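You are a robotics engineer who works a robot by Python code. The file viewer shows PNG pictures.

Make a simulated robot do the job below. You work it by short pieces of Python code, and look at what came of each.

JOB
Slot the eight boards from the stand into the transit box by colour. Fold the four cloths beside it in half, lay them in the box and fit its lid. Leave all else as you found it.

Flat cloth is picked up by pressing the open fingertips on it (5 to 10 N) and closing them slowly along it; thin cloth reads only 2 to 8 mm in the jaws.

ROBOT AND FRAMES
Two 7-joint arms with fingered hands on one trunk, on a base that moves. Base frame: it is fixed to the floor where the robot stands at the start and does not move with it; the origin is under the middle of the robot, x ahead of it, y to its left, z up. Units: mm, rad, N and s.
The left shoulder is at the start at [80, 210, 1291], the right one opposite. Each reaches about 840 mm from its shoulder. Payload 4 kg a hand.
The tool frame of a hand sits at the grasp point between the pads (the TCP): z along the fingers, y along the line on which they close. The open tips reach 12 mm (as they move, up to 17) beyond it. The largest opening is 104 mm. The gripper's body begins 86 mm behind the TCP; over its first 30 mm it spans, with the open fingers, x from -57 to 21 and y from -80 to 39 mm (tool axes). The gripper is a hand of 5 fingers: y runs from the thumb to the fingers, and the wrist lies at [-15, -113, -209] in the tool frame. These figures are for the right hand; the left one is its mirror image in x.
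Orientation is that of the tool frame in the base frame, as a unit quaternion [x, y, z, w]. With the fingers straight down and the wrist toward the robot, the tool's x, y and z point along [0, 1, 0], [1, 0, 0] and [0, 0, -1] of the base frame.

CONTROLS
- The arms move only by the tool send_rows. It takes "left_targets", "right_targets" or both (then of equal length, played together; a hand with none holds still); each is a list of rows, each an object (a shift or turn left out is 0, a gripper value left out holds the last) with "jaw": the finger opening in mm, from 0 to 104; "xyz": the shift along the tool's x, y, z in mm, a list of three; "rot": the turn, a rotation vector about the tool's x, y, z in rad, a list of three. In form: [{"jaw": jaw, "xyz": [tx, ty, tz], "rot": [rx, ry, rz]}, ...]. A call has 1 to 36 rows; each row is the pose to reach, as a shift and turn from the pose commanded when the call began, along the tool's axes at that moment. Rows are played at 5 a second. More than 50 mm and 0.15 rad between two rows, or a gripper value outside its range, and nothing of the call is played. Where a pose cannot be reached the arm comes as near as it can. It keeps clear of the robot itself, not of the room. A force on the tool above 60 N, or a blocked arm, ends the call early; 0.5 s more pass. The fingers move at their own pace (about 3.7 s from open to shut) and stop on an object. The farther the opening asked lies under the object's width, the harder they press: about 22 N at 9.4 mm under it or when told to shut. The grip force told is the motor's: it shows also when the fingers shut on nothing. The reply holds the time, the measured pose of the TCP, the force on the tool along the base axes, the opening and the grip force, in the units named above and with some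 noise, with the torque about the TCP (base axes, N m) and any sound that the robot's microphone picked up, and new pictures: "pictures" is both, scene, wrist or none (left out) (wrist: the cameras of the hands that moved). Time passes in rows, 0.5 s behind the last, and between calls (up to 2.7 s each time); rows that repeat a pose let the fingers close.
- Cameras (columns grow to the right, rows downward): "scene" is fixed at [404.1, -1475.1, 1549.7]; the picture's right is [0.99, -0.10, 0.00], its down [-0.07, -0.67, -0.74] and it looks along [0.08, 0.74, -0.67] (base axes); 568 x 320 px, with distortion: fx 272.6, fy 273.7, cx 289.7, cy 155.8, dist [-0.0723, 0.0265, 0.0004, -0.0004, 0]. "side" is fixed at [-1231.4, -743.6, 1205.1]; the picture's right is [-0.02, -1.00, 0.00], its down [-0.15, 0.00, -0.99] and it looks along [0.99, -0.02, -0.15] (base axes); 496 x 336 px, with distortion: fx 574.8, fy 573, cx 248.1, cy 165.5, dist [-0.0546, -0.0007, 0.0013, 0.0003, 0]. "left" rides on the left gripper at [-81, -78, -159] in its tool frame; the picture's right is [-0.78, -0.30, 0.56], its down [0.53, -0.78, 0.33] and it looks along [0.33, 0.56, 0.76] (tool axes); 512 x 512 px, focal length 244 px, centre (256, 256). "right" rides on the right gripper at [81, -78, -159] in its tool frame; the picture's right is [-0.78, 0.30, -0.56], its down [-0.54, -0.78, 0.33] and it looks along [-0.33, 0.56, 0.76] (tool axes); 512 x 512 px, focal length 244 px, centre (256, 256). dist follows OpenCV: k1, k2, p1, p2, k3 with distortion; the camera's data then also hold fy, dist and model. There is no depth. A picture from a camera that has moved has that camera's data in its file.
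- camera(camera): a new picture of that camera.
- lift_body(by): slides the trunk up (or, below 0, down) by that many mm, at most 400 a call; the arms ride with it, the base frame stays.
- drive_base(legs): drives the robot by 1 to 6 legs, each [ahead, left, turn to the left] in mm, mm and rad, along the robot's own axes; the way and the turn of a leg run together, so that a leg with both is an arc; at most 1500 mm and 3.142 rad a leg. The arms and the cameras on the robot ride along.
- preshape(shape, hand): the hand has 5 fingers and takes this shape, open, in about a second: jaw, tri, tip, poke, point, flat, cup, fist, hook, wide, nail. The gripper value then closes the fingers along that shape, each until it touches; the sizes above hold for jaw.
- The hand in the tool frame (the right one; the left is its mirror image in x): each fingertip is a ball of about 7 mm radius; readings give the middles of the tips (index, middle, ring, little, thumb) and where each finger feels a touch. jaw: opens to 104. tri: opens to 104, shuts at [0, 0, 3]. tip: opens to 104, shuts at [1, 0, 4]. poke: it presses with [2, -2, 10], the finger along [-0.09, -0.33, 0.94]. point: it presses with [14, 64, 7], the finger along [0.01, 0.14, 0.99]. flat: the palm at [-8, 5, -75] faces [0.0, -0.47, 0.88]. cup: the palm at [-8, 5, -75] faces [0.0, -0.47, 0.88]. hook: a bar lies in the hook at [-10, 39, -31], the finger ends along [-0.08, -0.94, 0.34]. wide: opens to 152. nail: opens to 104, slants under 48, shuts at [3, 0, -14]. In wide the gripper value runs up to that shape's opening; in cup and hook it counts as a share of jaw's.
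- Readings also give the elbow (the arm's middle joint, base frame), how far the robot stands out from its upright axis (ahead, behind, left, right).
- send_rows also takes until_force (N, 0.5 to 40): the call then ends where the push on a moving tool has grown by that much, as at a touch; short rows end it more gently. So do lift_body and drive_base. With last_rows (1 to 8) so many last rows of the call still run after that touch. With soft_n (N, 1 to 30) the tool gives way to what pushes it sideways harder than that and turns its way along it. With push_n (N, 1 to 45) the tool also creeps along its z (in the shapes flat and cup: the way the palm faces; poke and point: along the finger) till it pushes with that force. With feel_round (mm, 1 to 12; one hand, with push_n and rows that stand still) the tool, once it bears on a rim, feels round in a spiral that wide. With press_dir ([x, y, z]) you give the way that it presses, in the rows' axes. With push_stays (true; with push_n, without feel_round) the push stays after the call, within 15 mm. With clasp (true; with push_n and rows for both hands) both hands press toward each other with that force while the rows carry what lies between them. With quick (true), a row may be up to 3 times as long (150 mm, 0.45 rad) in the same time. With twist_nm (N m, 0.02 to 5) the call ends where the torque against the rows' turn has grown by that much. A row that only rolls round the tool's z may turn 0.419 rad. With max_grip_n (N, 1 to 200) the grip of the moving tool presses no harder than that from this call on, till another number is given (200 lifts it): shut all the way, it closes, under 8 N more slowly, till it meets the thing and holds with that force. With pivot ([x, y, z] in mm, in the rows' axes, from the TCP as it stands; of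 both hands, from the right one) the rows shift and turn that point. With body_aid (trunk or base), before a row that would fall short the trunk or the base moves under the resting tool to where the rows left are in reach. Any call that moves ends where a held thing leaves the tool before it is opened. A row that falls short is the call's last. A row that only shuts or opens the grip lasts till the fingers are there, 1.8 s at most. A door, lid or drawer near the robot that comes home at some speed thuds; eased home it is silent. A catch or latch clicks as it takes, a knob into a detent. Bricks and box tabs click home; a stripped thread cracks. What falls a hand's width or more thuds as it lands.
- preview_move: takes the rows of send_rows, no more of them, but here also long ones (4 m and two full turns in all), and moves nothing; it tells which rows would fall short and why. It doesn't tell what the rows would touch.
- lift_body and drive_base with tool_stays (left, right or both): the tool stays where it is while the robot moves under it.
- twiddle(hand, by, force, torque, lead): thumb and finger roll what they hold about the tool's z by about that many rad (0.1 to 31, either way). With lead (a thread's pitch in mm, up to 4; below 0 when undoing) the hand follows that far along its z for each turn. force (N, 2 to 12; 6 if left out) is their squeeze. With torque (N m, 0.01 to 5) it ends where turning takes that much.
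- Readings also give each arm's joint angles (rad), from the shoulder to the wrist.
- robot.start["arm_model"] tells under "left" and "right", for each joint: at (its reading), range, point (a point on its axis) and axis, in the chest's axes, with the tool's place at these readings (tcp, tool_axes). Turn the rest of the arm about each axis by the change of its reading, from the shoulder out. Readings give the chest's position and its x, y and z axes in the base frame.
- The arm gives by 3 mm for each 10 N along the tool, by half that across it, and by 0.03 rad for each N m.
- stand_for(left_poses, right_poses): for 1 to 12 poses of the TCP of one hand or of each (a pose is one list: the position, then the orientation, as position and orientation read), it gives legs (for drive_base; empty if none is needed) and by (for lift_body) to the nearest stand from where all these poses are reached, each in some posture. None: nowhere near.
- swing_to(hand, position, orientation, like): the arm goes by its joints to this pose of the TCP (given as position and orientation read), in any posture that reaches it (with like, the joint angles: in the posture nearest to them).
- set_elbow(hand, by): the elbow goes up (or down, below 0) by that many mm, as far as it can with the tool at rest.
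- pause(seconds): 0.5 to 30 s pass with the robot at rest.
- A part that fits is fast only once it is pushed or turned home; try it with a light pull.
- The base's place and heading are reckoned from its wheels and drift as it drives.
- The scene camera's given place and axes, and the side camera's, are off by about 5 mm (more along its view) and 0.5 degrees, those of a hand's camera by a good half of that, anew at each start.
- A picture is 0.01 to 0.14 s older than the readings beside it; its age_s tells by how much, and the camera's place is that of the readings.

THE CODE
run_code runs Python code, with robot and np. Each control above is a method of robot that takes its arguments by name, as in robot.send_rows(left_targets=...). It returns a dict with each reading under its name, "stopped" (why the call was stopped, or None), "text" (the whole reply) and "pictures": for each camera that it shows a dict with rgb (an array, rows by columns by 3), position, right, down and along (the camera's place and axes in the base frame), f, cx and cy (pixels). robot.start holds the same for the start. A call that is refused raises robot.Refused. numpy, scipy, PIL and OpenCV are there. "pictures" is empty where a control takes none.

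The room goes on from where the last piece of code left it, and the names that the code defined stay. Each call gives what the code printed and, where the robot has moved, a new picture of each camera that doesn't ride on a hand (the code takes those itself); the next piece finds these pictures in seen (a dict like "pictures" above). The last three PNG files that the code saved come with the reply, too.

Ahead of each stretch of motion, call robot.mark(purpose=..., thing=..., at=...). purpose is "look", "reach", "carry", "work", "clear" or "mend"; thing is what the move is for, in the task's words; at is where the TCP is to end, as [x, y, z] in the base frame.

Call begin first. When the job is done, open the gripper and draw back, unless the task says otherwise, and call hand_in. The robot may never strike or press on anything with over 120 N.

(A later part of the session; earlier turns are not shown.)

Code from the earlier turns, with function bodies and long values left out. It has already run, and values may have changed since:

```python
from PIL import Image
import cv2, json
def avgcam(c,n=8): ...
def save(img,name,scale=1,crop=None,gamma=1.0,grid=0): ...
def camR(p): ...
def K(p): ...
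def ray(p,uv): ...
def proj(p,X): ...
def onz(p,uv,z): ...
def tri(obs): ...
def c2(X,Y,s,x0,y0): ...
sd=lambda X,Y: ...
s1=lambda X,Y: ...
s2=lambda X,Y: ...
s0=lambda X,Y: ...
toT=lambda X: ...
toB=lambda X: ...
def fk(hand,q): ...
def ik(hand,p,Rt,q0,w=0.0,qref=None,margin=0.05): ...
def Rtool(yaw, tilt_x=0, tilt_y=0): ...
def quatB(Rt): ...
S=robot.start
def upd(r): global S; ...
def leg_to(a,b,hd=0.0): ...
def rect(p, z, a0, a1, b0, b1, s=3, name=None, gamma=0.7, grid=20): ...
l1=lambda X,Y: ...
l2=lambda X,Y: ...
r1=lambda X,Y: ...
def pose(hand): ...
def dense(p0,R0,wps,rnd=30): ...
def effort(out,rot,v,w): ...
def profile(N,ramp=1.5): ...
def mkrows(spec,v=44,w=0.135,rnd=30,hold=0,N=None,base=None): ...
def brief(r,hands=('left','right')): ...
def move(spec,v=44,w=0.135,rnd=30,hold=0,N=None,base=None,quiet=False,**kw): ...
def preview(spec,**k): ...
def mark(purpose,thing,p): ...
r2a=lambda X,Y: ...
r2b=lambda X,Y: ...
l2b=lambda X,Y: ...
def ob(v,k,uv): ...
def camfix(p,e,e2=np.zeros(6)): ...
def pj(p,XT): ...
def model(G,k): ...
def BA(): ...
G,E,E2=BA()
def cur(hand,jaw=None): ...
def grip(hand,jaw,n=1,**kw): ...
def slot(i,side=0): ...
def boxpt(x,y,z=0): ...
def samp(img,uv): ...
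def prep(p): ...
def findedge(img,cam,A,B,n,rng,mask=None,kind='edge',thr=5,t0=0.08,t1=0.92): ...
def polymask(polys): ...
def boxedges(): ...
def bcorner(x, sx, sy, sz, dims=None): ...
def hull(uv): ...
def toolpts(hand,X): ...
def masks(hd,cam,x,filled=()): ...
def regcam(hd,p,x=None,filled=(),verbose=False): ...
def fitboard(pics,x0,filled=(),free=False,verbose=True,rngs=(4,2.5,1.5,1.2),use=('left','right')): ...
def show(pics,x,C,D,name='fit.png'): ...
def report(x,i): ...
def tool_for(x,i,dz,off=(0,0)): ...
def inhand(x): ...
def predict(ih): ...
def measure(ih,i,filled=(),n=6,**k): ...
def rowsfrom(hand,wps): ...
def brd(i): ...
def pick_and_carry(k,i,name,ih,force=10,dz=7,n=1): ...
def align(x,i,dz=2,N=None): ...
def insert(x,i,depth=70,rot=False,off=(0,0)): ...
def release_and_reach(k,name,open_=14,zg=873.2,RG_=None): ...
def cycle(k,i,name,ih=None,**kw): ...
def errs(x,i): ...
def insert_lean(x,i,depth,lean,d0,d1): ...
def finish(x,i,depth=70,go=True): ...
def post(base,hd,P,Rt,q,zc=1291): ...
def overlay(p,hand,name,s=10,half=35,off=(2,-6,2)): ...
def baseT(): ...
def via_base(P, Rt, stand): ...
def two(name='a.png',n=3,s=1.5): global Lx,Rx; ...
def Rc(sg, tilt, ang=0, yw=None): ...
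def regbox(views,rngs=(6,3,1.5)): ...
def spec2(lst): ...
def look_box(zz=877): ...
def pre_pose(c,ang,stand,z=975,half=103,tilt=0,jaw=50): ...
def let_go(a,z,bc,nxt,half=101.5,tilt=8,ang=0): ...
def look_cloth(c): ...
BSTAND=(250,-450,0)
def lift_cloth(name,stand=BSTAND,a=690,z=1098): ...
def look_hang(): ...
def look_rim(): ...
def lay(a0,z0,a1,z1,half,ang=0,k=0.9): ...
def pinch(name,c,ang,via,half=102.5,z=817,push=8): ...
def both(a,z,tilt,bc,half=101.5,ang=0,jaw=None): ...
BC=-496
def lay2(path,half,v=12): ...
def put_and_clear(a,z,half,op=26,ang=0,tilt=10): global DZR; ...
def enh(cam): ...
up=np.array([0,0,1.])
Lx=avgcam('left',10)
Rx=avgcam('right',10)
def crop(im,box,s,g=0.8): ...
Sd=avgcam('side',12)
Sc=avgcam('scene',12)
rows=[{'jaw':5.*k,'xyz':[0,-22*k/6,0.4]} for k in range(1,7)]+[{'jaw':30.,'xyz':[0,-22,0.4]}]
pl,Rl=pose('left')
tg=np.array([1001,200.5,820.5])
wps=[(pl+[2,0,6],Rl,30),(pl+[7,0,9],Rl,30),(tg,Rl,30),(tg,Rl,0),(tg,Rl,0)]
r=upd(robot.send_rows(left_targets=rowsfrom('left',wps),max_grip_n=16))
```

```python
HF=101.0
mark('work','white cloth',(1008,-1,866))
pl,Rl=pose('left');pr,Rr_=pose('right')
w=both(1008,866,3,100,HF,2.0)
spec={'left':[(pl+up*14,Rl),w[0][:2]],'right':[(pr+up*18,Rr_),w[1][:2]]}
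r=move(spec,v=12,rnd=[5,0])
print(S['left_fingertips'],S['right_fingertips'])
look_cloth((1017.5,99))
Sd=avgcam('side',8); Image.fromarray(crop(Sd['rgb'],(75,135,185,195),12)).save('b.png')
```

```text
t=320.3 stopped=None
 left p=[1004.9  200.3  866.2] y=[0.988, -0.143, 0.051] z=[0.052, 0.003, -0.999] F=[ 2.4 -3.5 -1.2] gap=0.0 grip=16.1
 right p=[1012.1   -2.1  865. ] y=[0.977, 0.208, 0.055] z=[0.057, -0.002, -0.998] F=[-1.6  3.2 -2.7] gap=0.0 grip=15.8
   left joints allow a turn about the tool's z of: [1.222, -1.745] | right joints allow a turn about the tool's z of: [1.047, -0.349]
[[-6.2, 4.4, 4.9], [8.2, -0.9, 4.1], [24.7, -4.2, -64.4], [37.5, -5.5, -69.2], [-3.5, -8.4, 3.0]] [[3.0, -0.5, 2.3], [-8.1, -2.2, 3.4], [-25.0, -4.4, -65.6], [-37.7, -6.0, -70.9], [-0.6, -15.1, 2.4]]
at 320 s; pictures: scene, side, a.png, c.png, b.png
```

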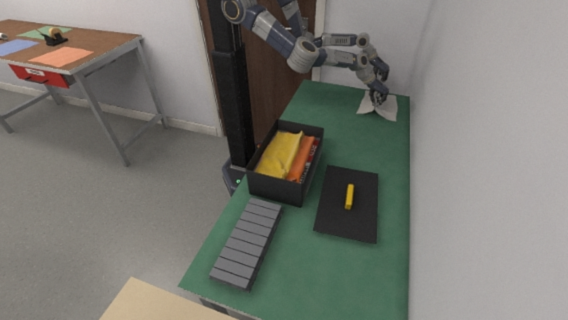

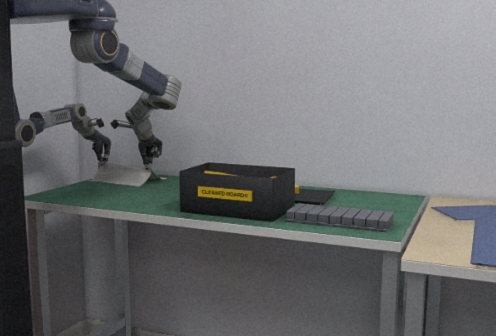

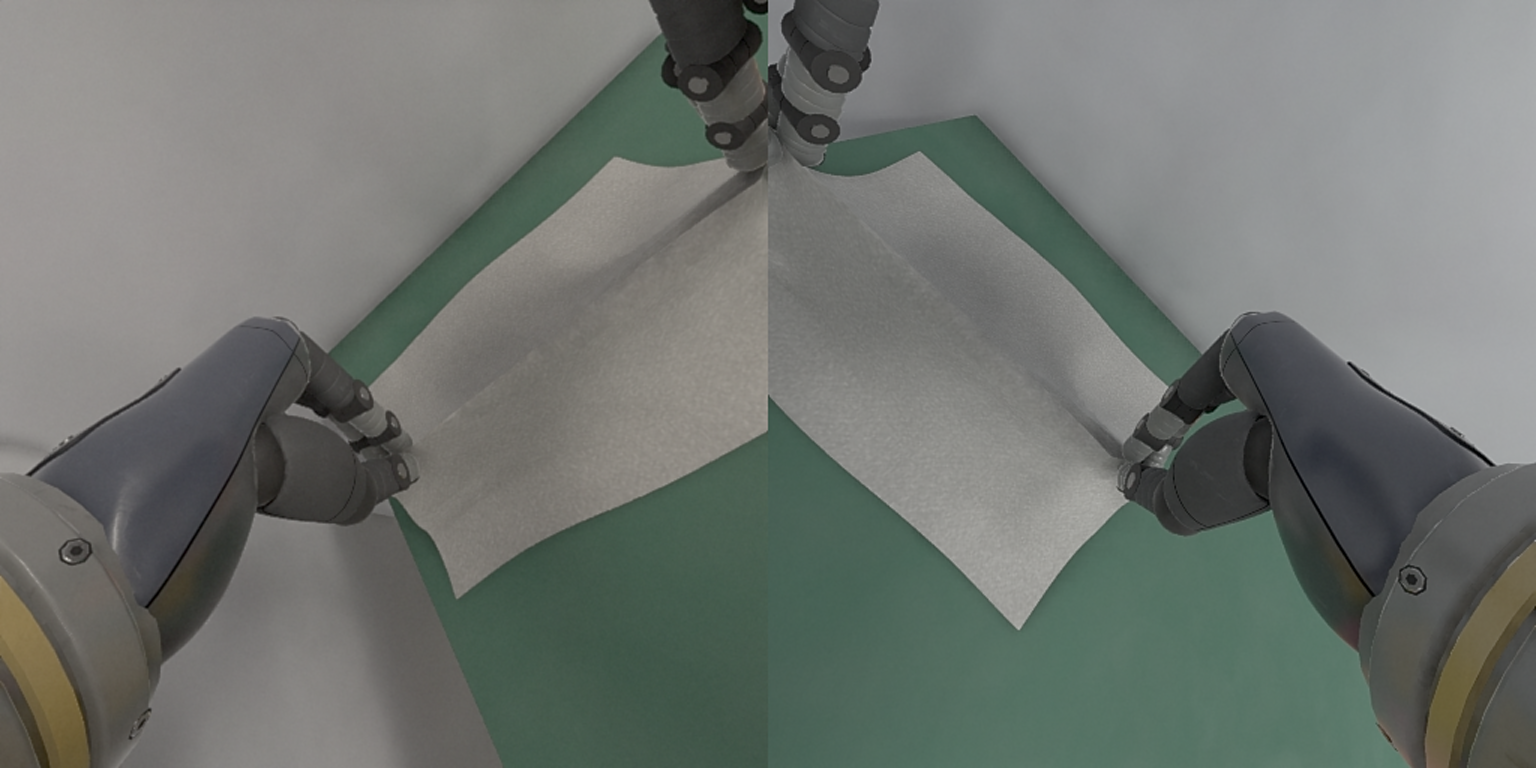

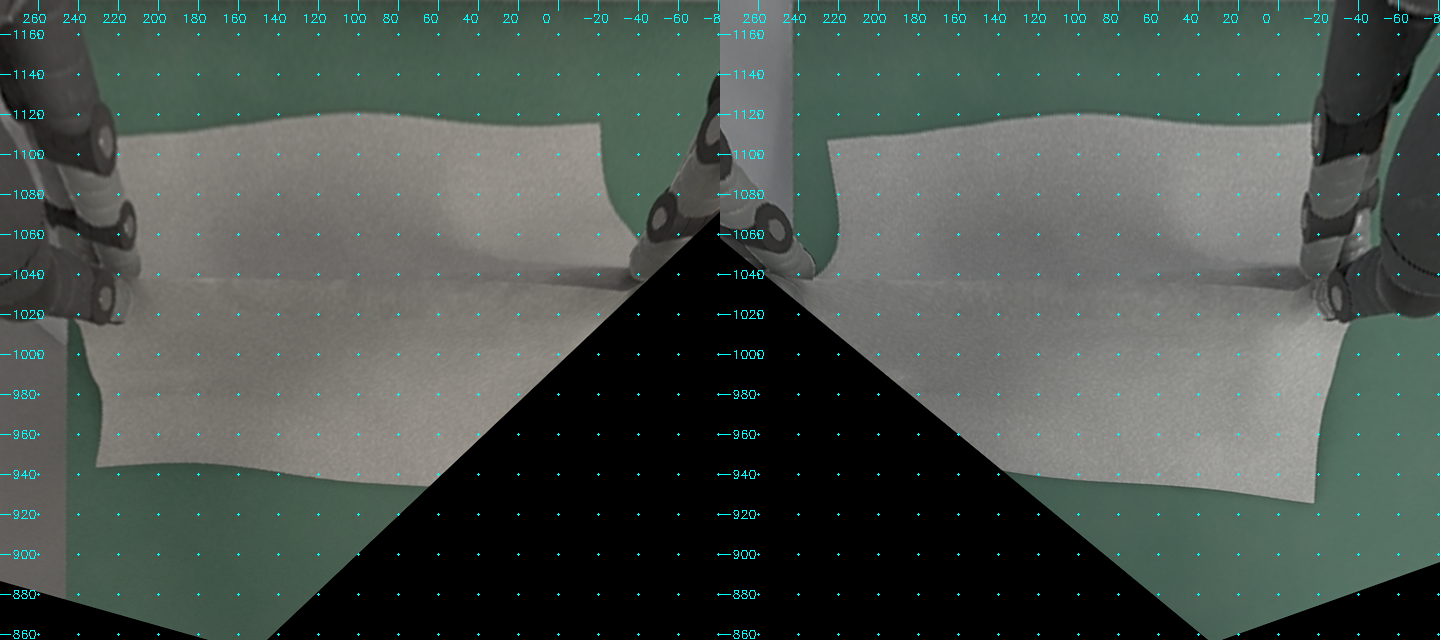

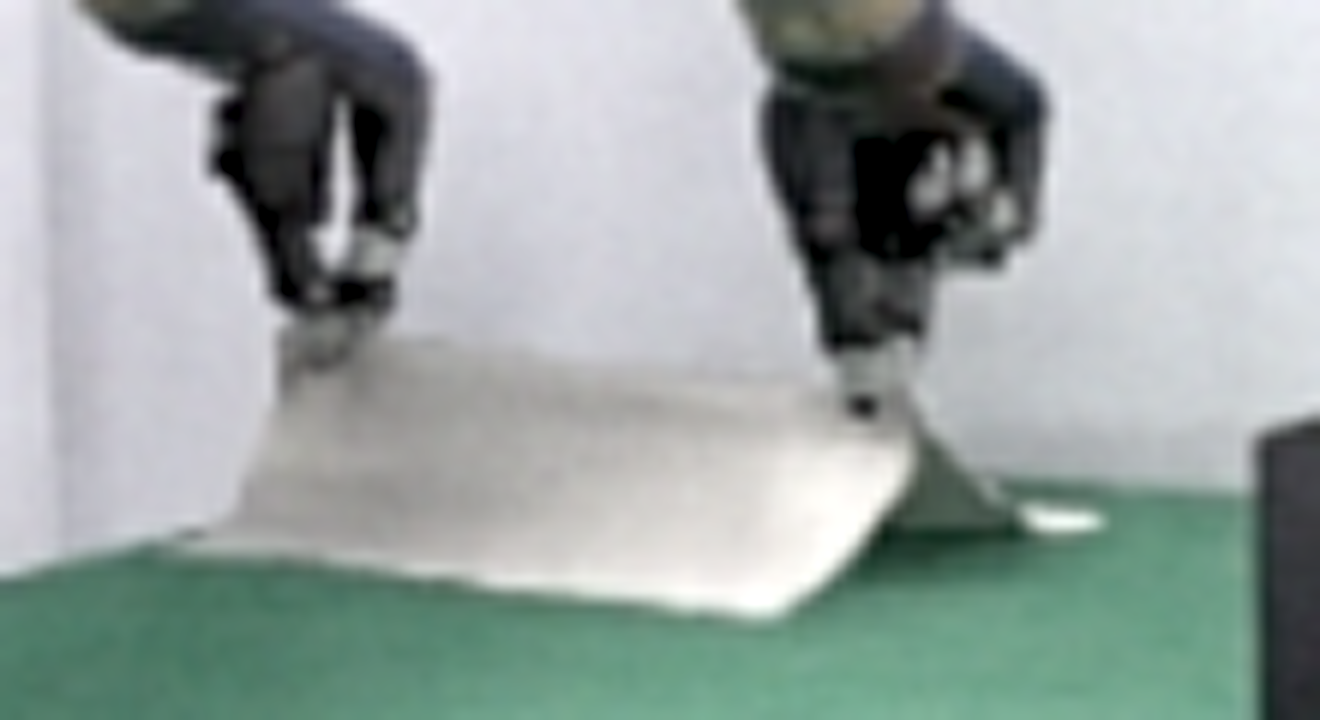

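```python
HF=100.2
l,r_=both(700,1098,15,BC,HF,0); el=via_base(l[0],l[1],BSTAND); er=via_base(r_[0],r_[1],BSTAND)
mid=both(1003,945,6,100,HF,1.5)
spec={'left':[mid[0],el],'right':[mid[1],er]}
t=robot.preview_move(**mkrows(spec,v=26,rnd=[60,0]))['text']; print(t.split('\n')[0])
if t.startswith('every'):
    mark('work','white cloth',er[0])
    r=move(spec,v=26,rnd=[60,0]); print(toT(S['left_elbow']),toT(S['right_elbow']))
    look_hang()
else: print(t)
```

```text
every row is in reach
t=323.7 stopped=None
 left p=[ 814.4   49.3 1098. ] y=[0.949, -0.181, 0.259] z=[0.263, -0.003, -0.965] F=[-0.8 -1.9  0.9] gap=0.0 grip=15.6
 right p=[ 811.9 -151.5 1097.8] y=[0.956, 0.162, 0.246] z=[0.249, 0.001, -0.969] F=[ 0.3  1.7 -2. ] gap=0.0 grip=15.6
   left joints allow a turn about the tool's z of: [4.189, -3.491] | right joints allow a turn about the tool's z of: [0.698, -4.014]
[ 549.69  188.91 1009.  ] [ 572.56 -469.73 1226.  ]
at 326 s; pictures: scene, side, a.png, b.png, c.png
```

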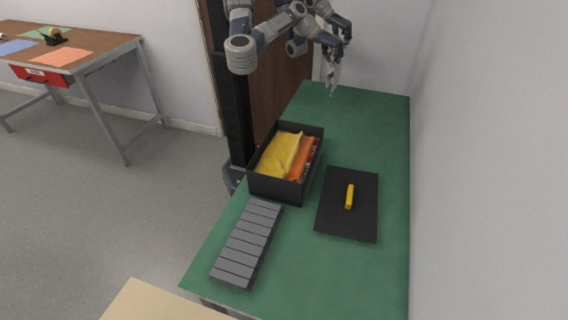

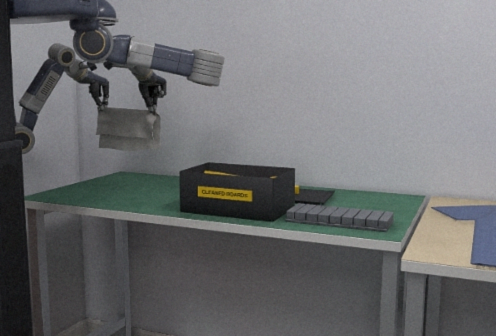

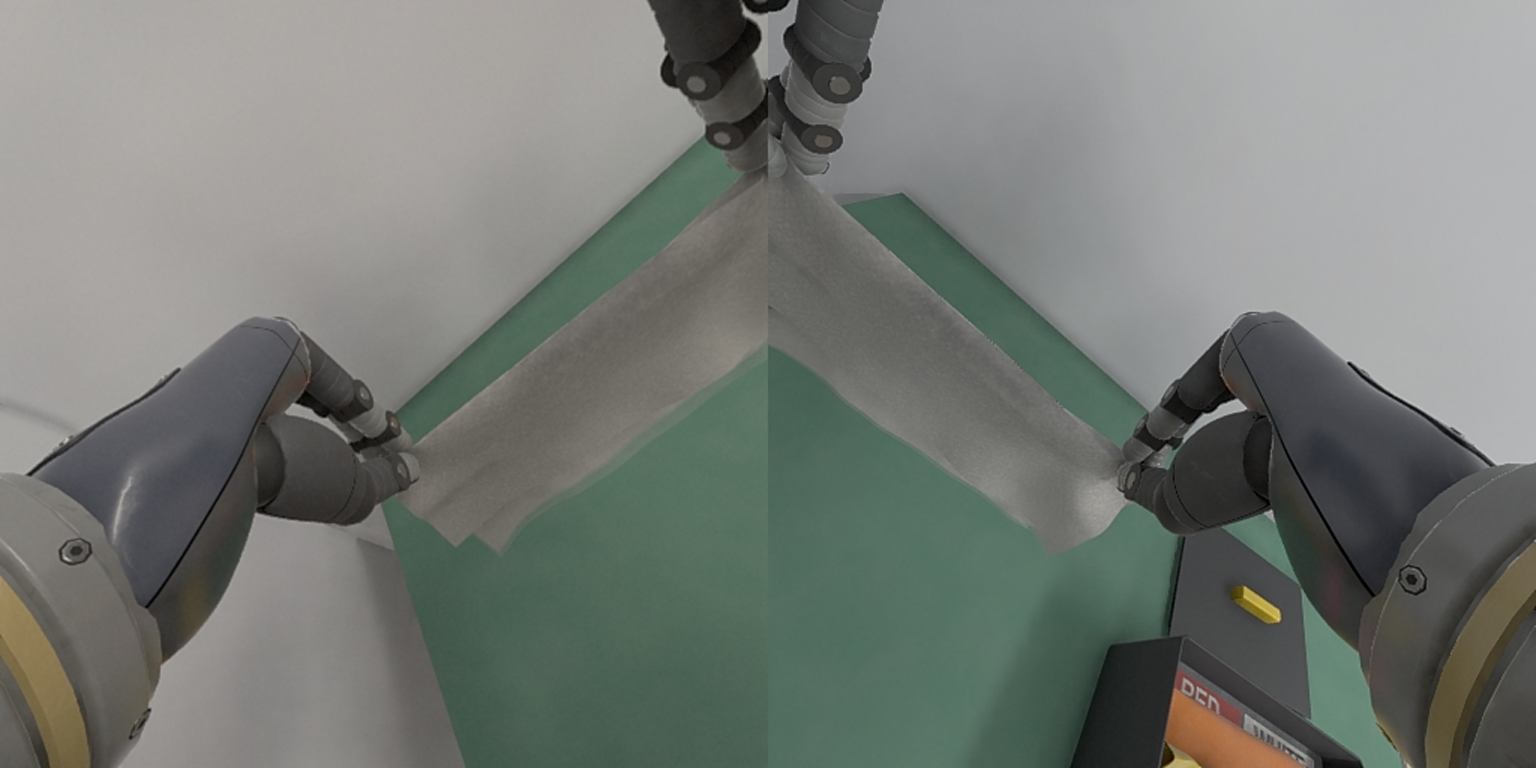

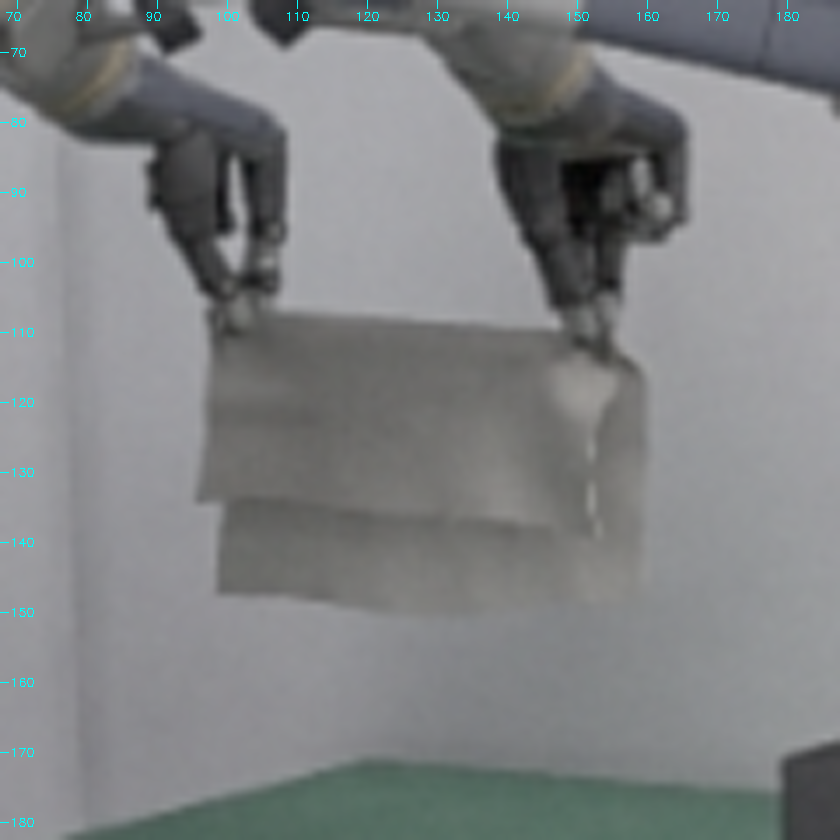

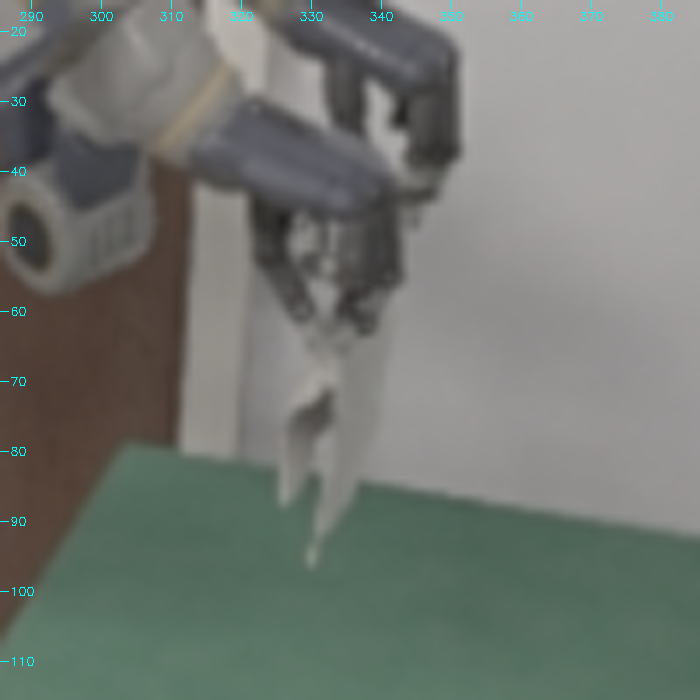

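```python
mark('carry','white cloth',(700,BC-HF,1098))
r=upd(robot.drive_base(legs=[leg_to(*BSTAND)])); brief(r); print(baseT())
look_rim()
Sd=avgcam('side',8); c=toB((pose('left')[0]+pose('right')[0])/2-[0,0,110]); u=proj(Sd,c)[0]; x0,y0=int(u[0]-75),int(u[1]-70); save(Sd['rgb'],'a2.png',6,(x0,y0,x0+150,y0+140),0.7,10)
```

```text
t=329.5 stopped=None
 left p=[ 704.1 -397.7 1097.8] y=[0.95, -0.177, 0.257] z=[0.261, -0.001, -0.965] F=[-0.1 -2.5  2. ] gap=0.0 grip=15.9
 right p=[ 702.8 -598.5 1098.1] y=[0.954, 0.166, 0.251] z=[0.254, 0.003, -0.967] F=[-0.7  3.  -1.3] gap=0.0 grip=16.3
[ 254.85 -438.67   -0.29]
at 331 s; pictures: scene, side, b.png, c.png, a2.png
```

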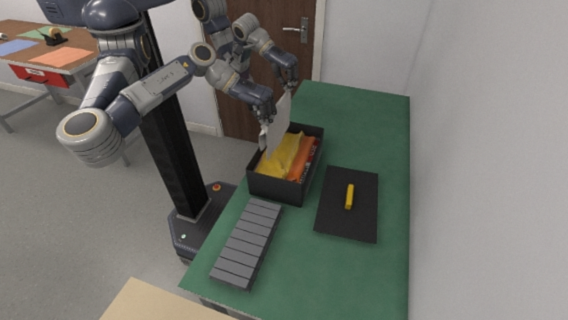

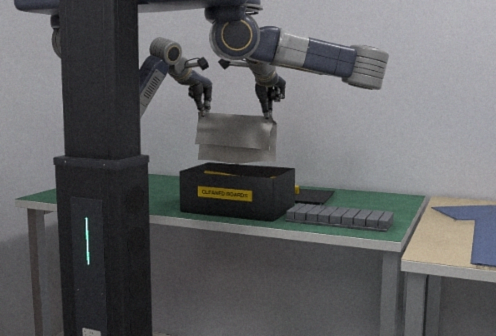

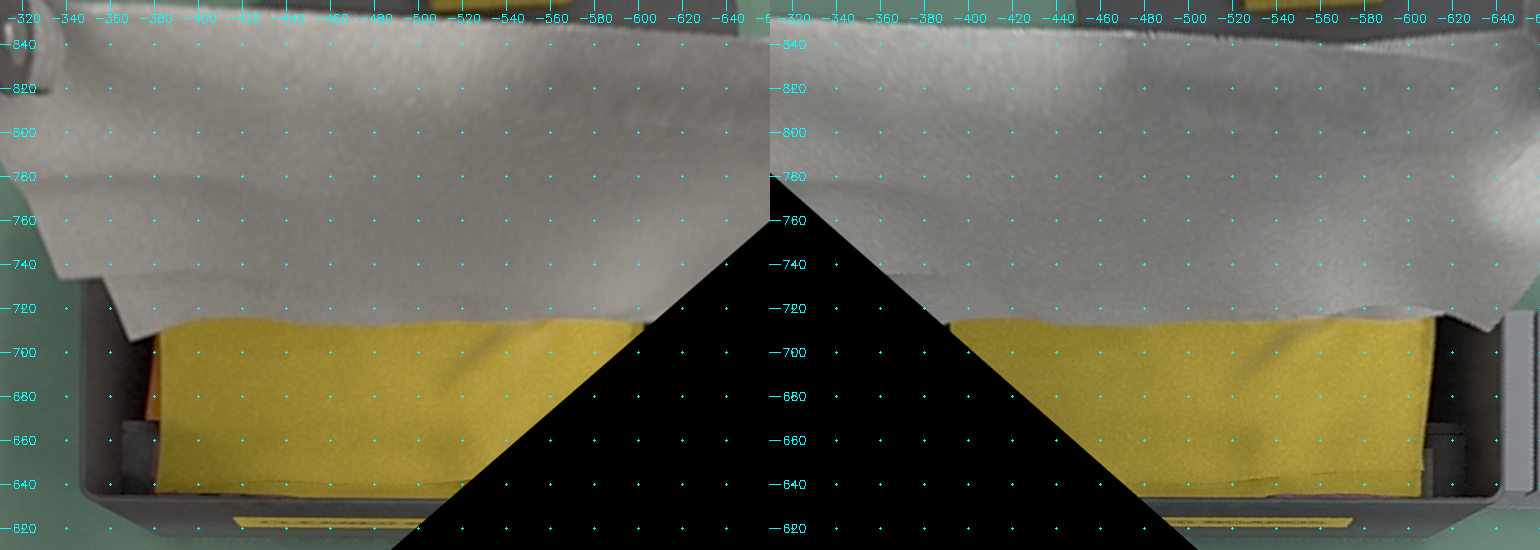

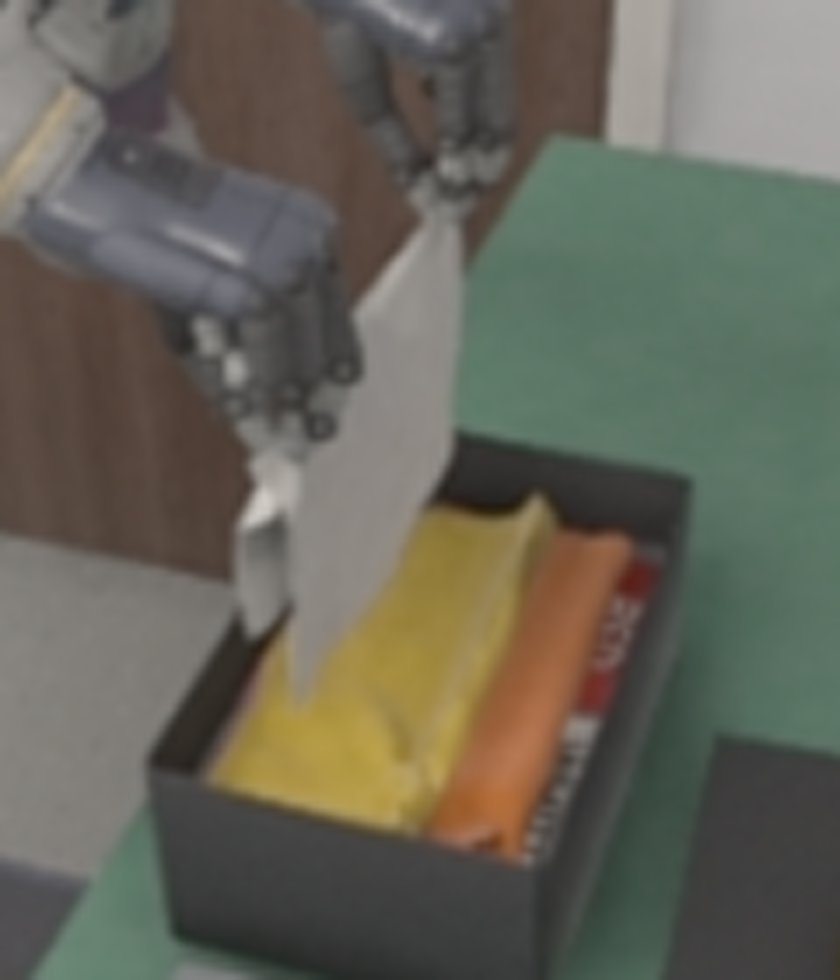

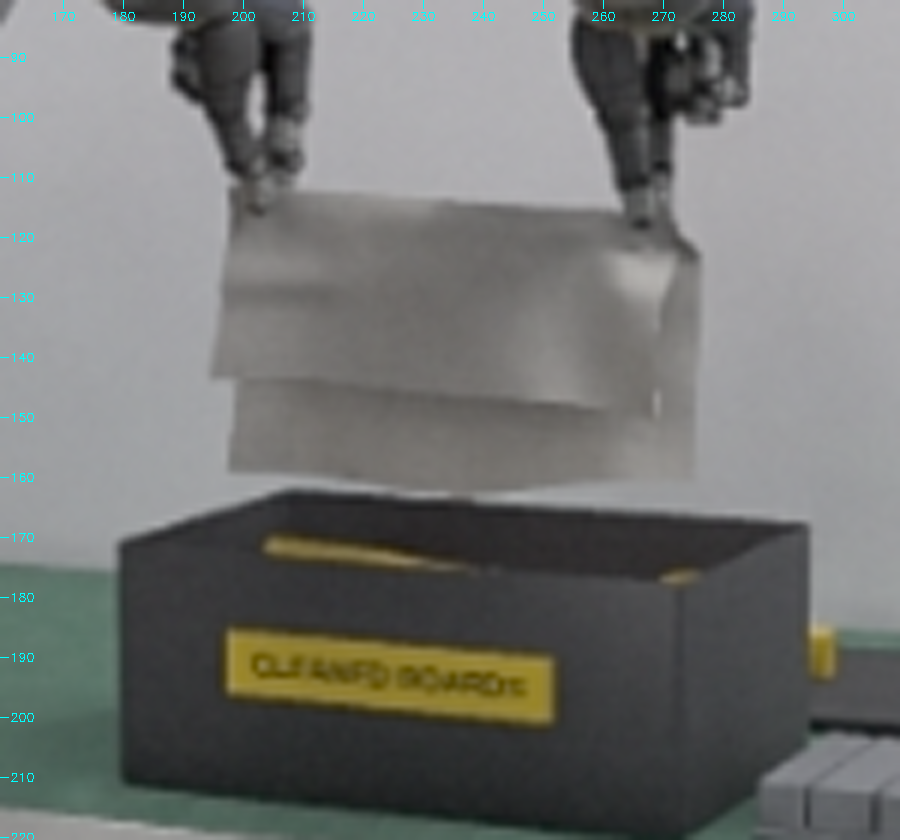

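```python
Lx=avgcam('left',8); Rx=avgcam('right',8); Sd=avgcam('side',10); Sc=avgcam('scene',10)
save(Lx['rgb'],'a.png',6,(240,280,400,400),0.7,10); save(Rx['rgb'],'b.png',6,(120,280,280,400),0.7,10); save(Sc['rgb'],'c.png',12,(245,85,305,175),0.7,10)
```

```text
at 331 s; pictures: a.png, b.png, c.png
```

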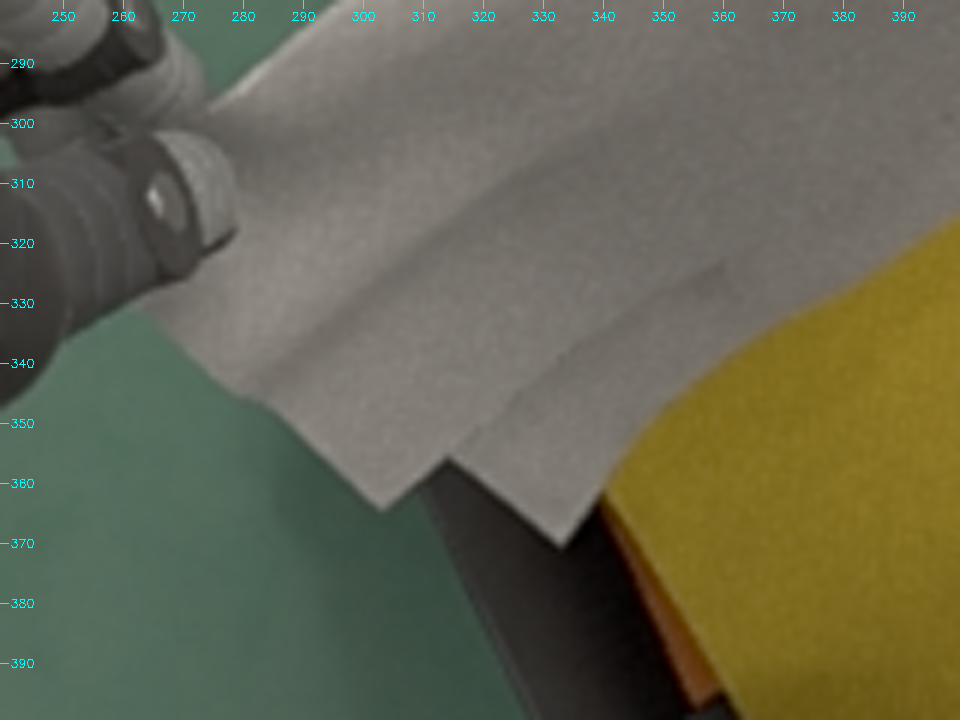

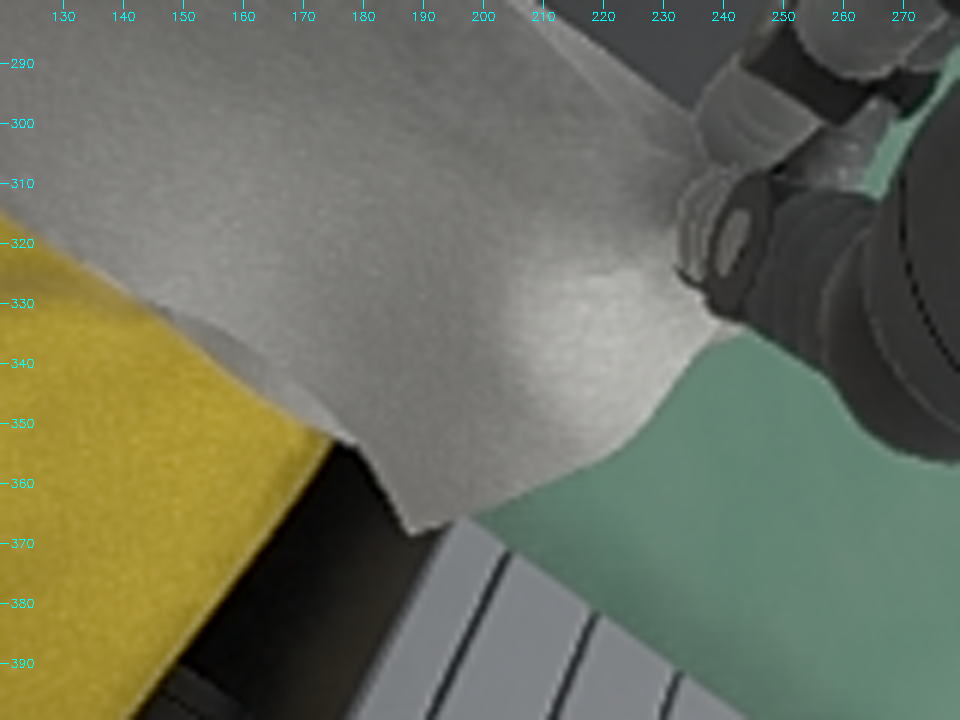

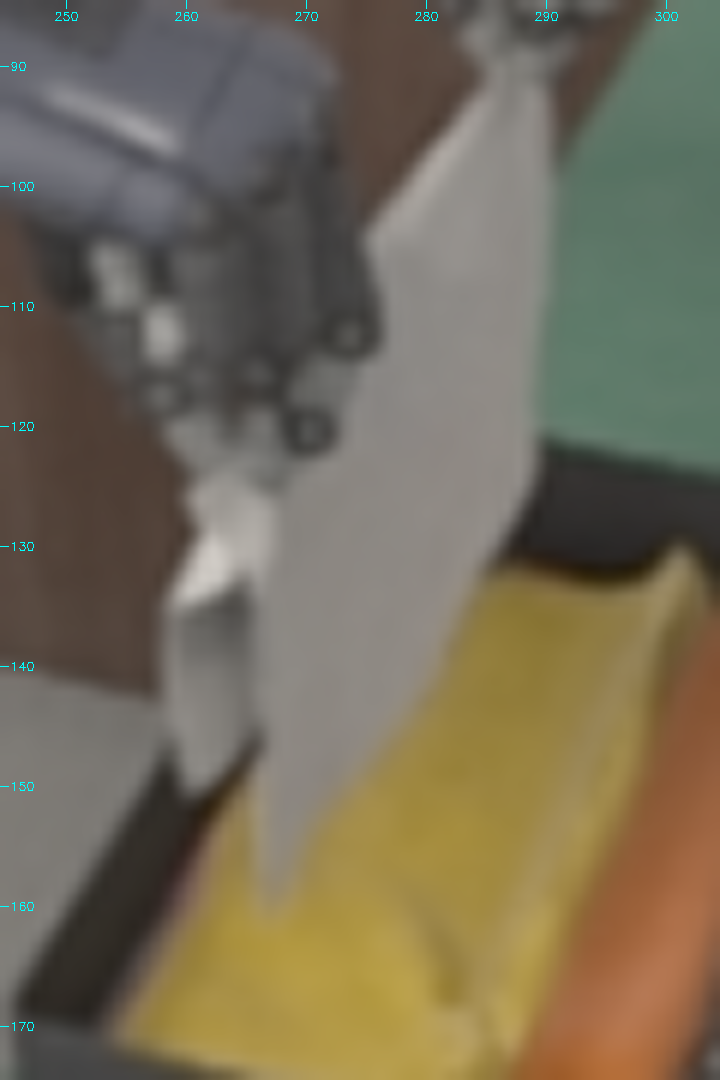

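```python
Lc=camfix(Lx,E['left']);Rcam=camfix(Rx,E['right'])
def TT(obs):
    X,res=tri(obs); return toT(X).round(1),res
print('NL',TT([(Lc,(303,364.7)),(Sd,(194.5,143.5))]))
print('FL',TT([(Lc,(333,371)),(Sd,(197.5,159))]))
print('NR',TT([(Rcam,(188,368.7)),(Sd,(268.5,150.3))]),TT([(Rcam,(188,368.7)),(Sc,(260.3,151.3))]),TT([(Sd,(268.5,150.3)),(Sc,(260.3,151.3))]))
print('FR',TT([(Sd,(275,160.7)),(Sc,(267,161.5))]))
print('pinchR',TT([(Sd,(266.5,118.5)),(Rcam,(236,328))]), 'pinchL',TT([(Sd,(202.5,116)),(Lc,(276,320))]))
for h in('left','right'):
    p,R=pose(h); tips=np.array(S[h+'_fingertips']); print(h,(p+tips[[0,1,4]]@R.T).round(1), proj(Sd,toB(p+R@tips[4])), proj(Sc,toB(p+R@tips[4])))
# far bottom edge middle (side) 
o,v=ray(Sd,(238,162.5)); o=toT(o); v=toT(v); print(o+v*(700-o[0])/v[0])
print('yellow ridge L',TT([(Sd,(203.8,170)),(Sc,(301.3,130))]))
```

```text
NL (array([ 691.2, -369.4, 1007.6]), [0.5, 0.5])
FL (array([ 690.3, -379. ,  961.3]), [0.2, 0.2])
NR (array([ 676.7, -611.7, 1000.9]), [0.5, 0.5]) (array([ 683.5, -612.8,  993.4]), [3.6, 3.6]) (array([ 686.4, -609.7,  997.2]), [3.0, 3.0])
FR (array([ 710.4, -619.1,  966.4]), [0.8, 0.8])
pinchR (array([ 682. , -601.7, 1089. ]), [1.2, 1.2]) pinchL (array([ 686.4, -399.7, 1091.3]), [0.4, 0.4])
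left [[ 708.5 -404.6 1093.9]
 [ 704.8 -389.6 1093.8]
 [ 696.3 -399.7 1092.6]] [[204.18 115.33]] [[285.04  90.83]]
right [[ 702.4 -595.6 1095.6]
 [ 702.9 -606.8 1094.6]
 [ 689.1 -601.6 1092. ]] [[267.04 117.5 ]] [[259.95 123.76]]
[ 700.   -507.19  956.7 ]
yellow ridge L (array([ 749.9, -368.9,  918.1]), [0.1, 0.1])
at 331 s; pictures: none, as the robot has not moved
```

```python
def plane_hit(cam,uv1,uv2,cam2,uv):
    o,v1=ray(cam,uv1);_,v2=ray(cam,uv2); n=np.cross(v1,v2); o2,v=ray(cam2,uv); return toT(o2+v*((o-o2)@n)/(v@n)).round(1)
for uv in[(286,131.5),(290,132),(294,132.7),(297,132.5)]:
    print('yellow left edge',plane_hit(Lc,(340,362),(362,398),Sc,uv))
# same for the box's left rim (known z 927)
for uv in[(291,121),(303,123.7)]:
    print('rim',plane_hit(Lc,(309.5,360),(327,398),Sc,uv))
print(toT(np.array(Lc['position'])),toT(np.array(Rcam['position'])))
for z in(880,885,890,895,900):
    print(z,toT(onz(Lc,(350,378),z)).round(1),toT(onz(Rcam,(158,376),z)).round(1))
```

```text
yellow left edge [ 689.7 -375.3  901.1]
yellow left edge [ 706.3 -375.6  902.8]
yellow left edge [ 722.7 -375.6  903.3]
yellow left edge [ 735.2 -376.8  908.1]
rim [ 702.3 -350.7  937.3]
rim [ 751.2 -351.8  936.1]
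[ 576.02 -461.34 1227.88] [ 576.04 -534.77 1229.31]
880 [ 705.7 -369.9  880. ] [ 700.9 -620.9  880. ]
885 [ 703.9 -371.2  885. ] [ 699.1 -619.7  885. ]
890 [ 702.  -372.5  890. ] [ 697.3 -618.4  890. ]
895 [ 700.1 -373.9  895. ] [ 695.5 -617.2  895. ]
900 [ 698.3 -375.2  900. ] [ 693.7 -616.   900. ]
at 331 s; pictures: none, as the robot has not moved
```

```python
BC=-497.5; HF=100.0
path=[(692,1056,682,1052,14),(693,1042,683,1038,14),(701,1033,691,1029,14),(714,1016,707,1013,13),(703,999,710,1001,13),(703,990,713,996,12),(714,977,724,984,12),(749,946,756,951,10),(772,927,780,928,8)]
spec={'left':[(np.array([p[0],BC+HF,p[1]]),Rc(1,p[4],0)) for p in path],'right':[(np.array([p[2],BC-HF,p[3]]),Rc(-1,p[4],0)) for p in path]}
rn=[8,4,3,3,3,3,3,10,0]
rows=mkrows(spec,v=11,rnd=rn); print(len(rows['left_targets']))
t=robot.preview_move(**rows)['text']; print(t.split('\n')[0])
if t.startswith('every'):
    mark('carry','white cloth',spec['right'][-1][0])
    r=move(spec,v=11,rnd=rn)
    look_box(894)
```

```text
21
every row is in reach
t=336.0 stopped=None
 left p=[ 772.  -396.2  927. ] y=[0.974, -0.176, 0.142] z=[0.143, -0.005, -0.99] F=[-1.3 -1.8  0. ] gap=0.0 grip=15.7
 right p=[ 779.8 -596.5  928.2] y=[0.975, 0.176, 0.139] z=[0.14, 0.005, -0.99] F=[-1.4  0.8  0. ] gap=0.0 grip=15.8
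   left joints allow a turn about the tool's z of: [3.491, -2.967] | right joints allow a turn about the tool's z of: [1.571, -0.698]
at 336 s; pictures: scene, side, a.png, c.png, b.png
```

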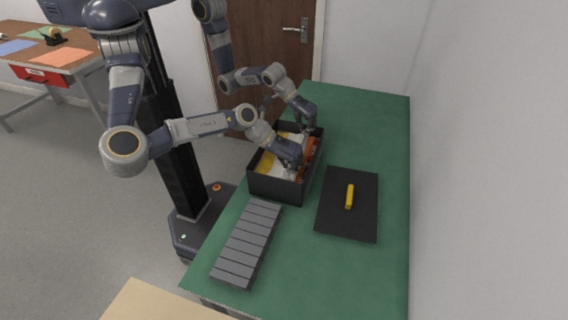

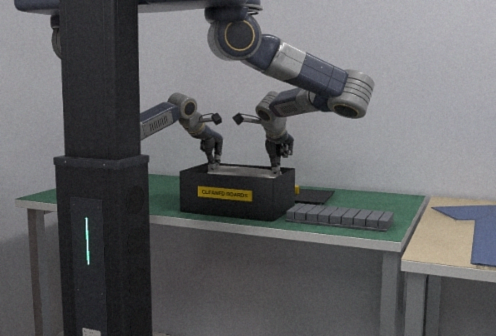

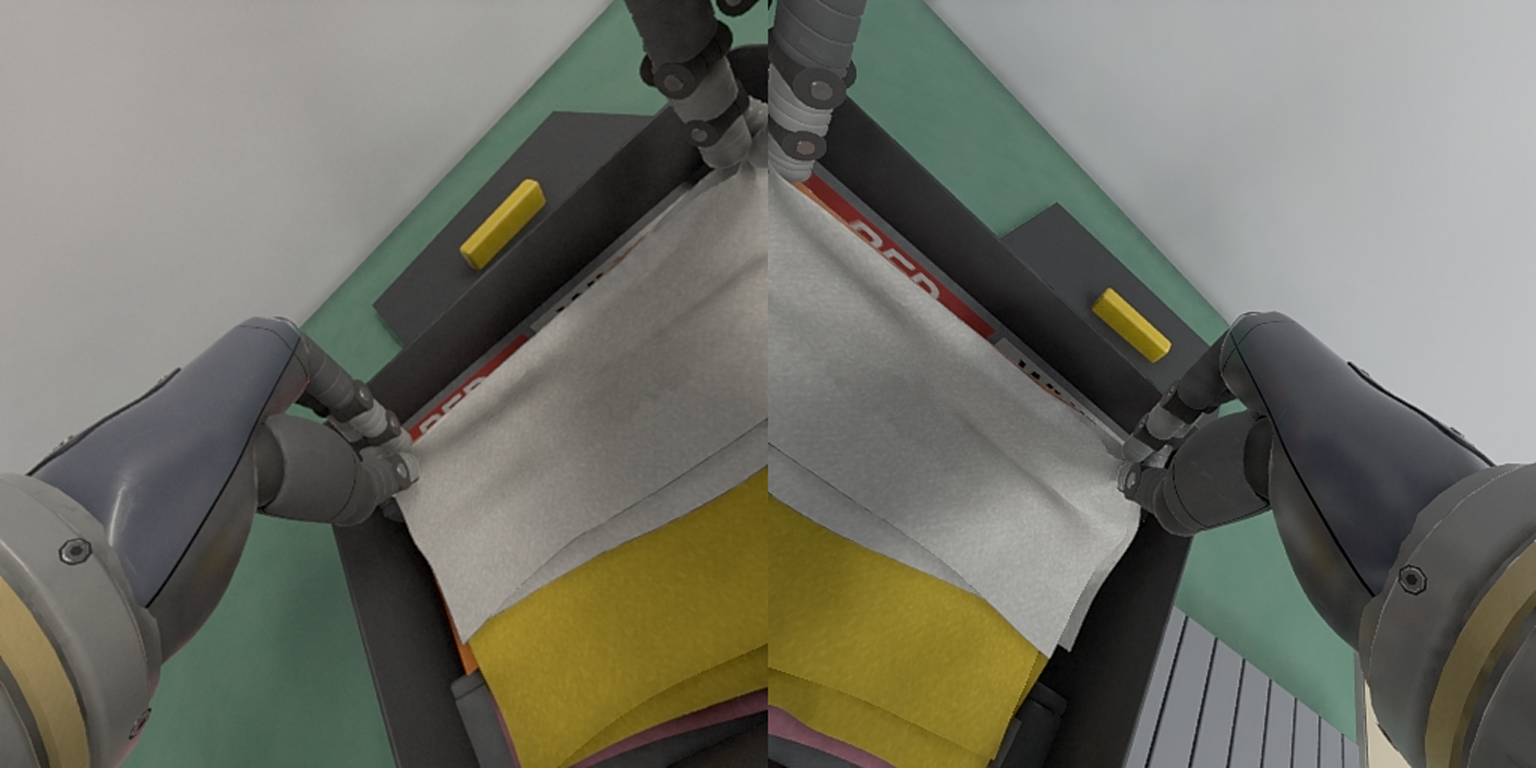

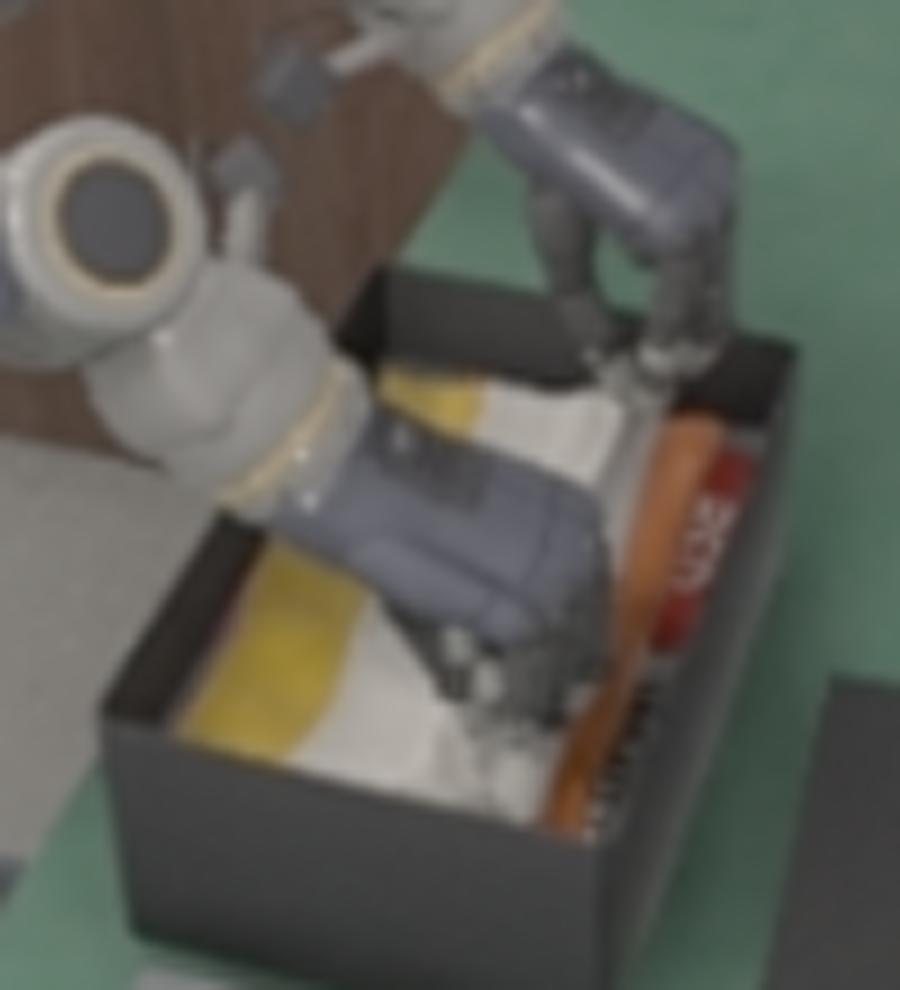

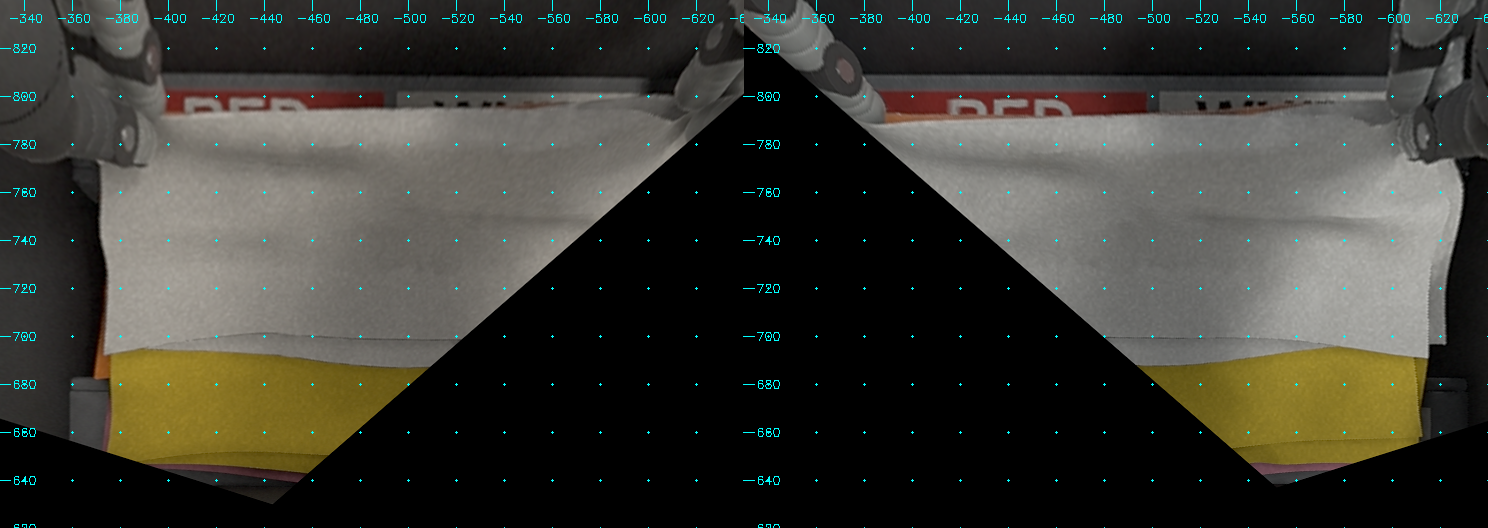

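```python
pl,Rl=pose('left');pr,Rr_=pose('right')
tl=np.array([777,BC+HF,919.]); tr=np.array([785,BC-HF,918.])
RL=Rc(1,8,0);RR=Rc(-1,8,0); fw=np.array([1,0,0.])
mark('carry','white cloth',tr)
Lw=[((pl+tl)/2,RL),(tl,RL),(tl,RL,22),(tl,RL,22),(tl,RL,22)]
Rw=[((pr+tr)/2,RR),(tr,RR),(tr,RR,22),(tr,RR,22),(tr,RR,22)]
r=upd(robot.send_rows(left_targets=rowsfrom('left',Lw),right_targets=rowsfrom('right',Rw))); brief(r)
mark('clear','white cloth',(800,-600,990))
spec={'left':[(tl+[6,0,28],RL,24),(np.array([790,-392,990.]),Rc(1,6,0),40)],'right':[(tr+[6,0,28],RR,24),(np.array([800,-600,990.]),Rc(-1,6,0),44)]}
r=move(spec,v=22,rnd=[10,0])
look_box(896)
```

```text
t=337.8 stopped=None
 left p=[ 776.9 -396.9  918.4] y=[0.975, -0.177, 0.135] z=[0.139, 0.005, -0.99] F=[-0.7  0.9  1.2] gap=23.0 grip=0.1
 right p=[ 785.  -597.5  918.3] y=[0.975, 0.177, 0.133] z=[0.136, -0.007, -0.991] F=[-0.5  0.6 -0.4] gap=21.2 grip=0.0
   left joints allow a turn about the tool's z of: [3.491, -2.967] | right joints allow a turn about the tool's z of: [2.443, -0.698]
t=339.3 stopped=None
 left p=[ 790.  -392.3  990.1] y=[0.98, -0.168, 0.102] z=[0.103, -0.004, -0.995] F=[ 1.4  0.1 -1.1] gap=39.6 grip=0.1
 right p=[ 799.7 -600.6  989.6] y=[0.981, 0.167, 0.101] z=[0.102, 0.004, -0.995] F=[-1.1  1.7 -1.5] gap=41.5 grip=0.2
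   left joints allow a turn about the tool's z of: [3.491, -2.967] | right joints allow a turn about the tool's z of: [2.443, -0.524]
at 339 s; pictures: scene, side, a.png, c.png, b.png
```

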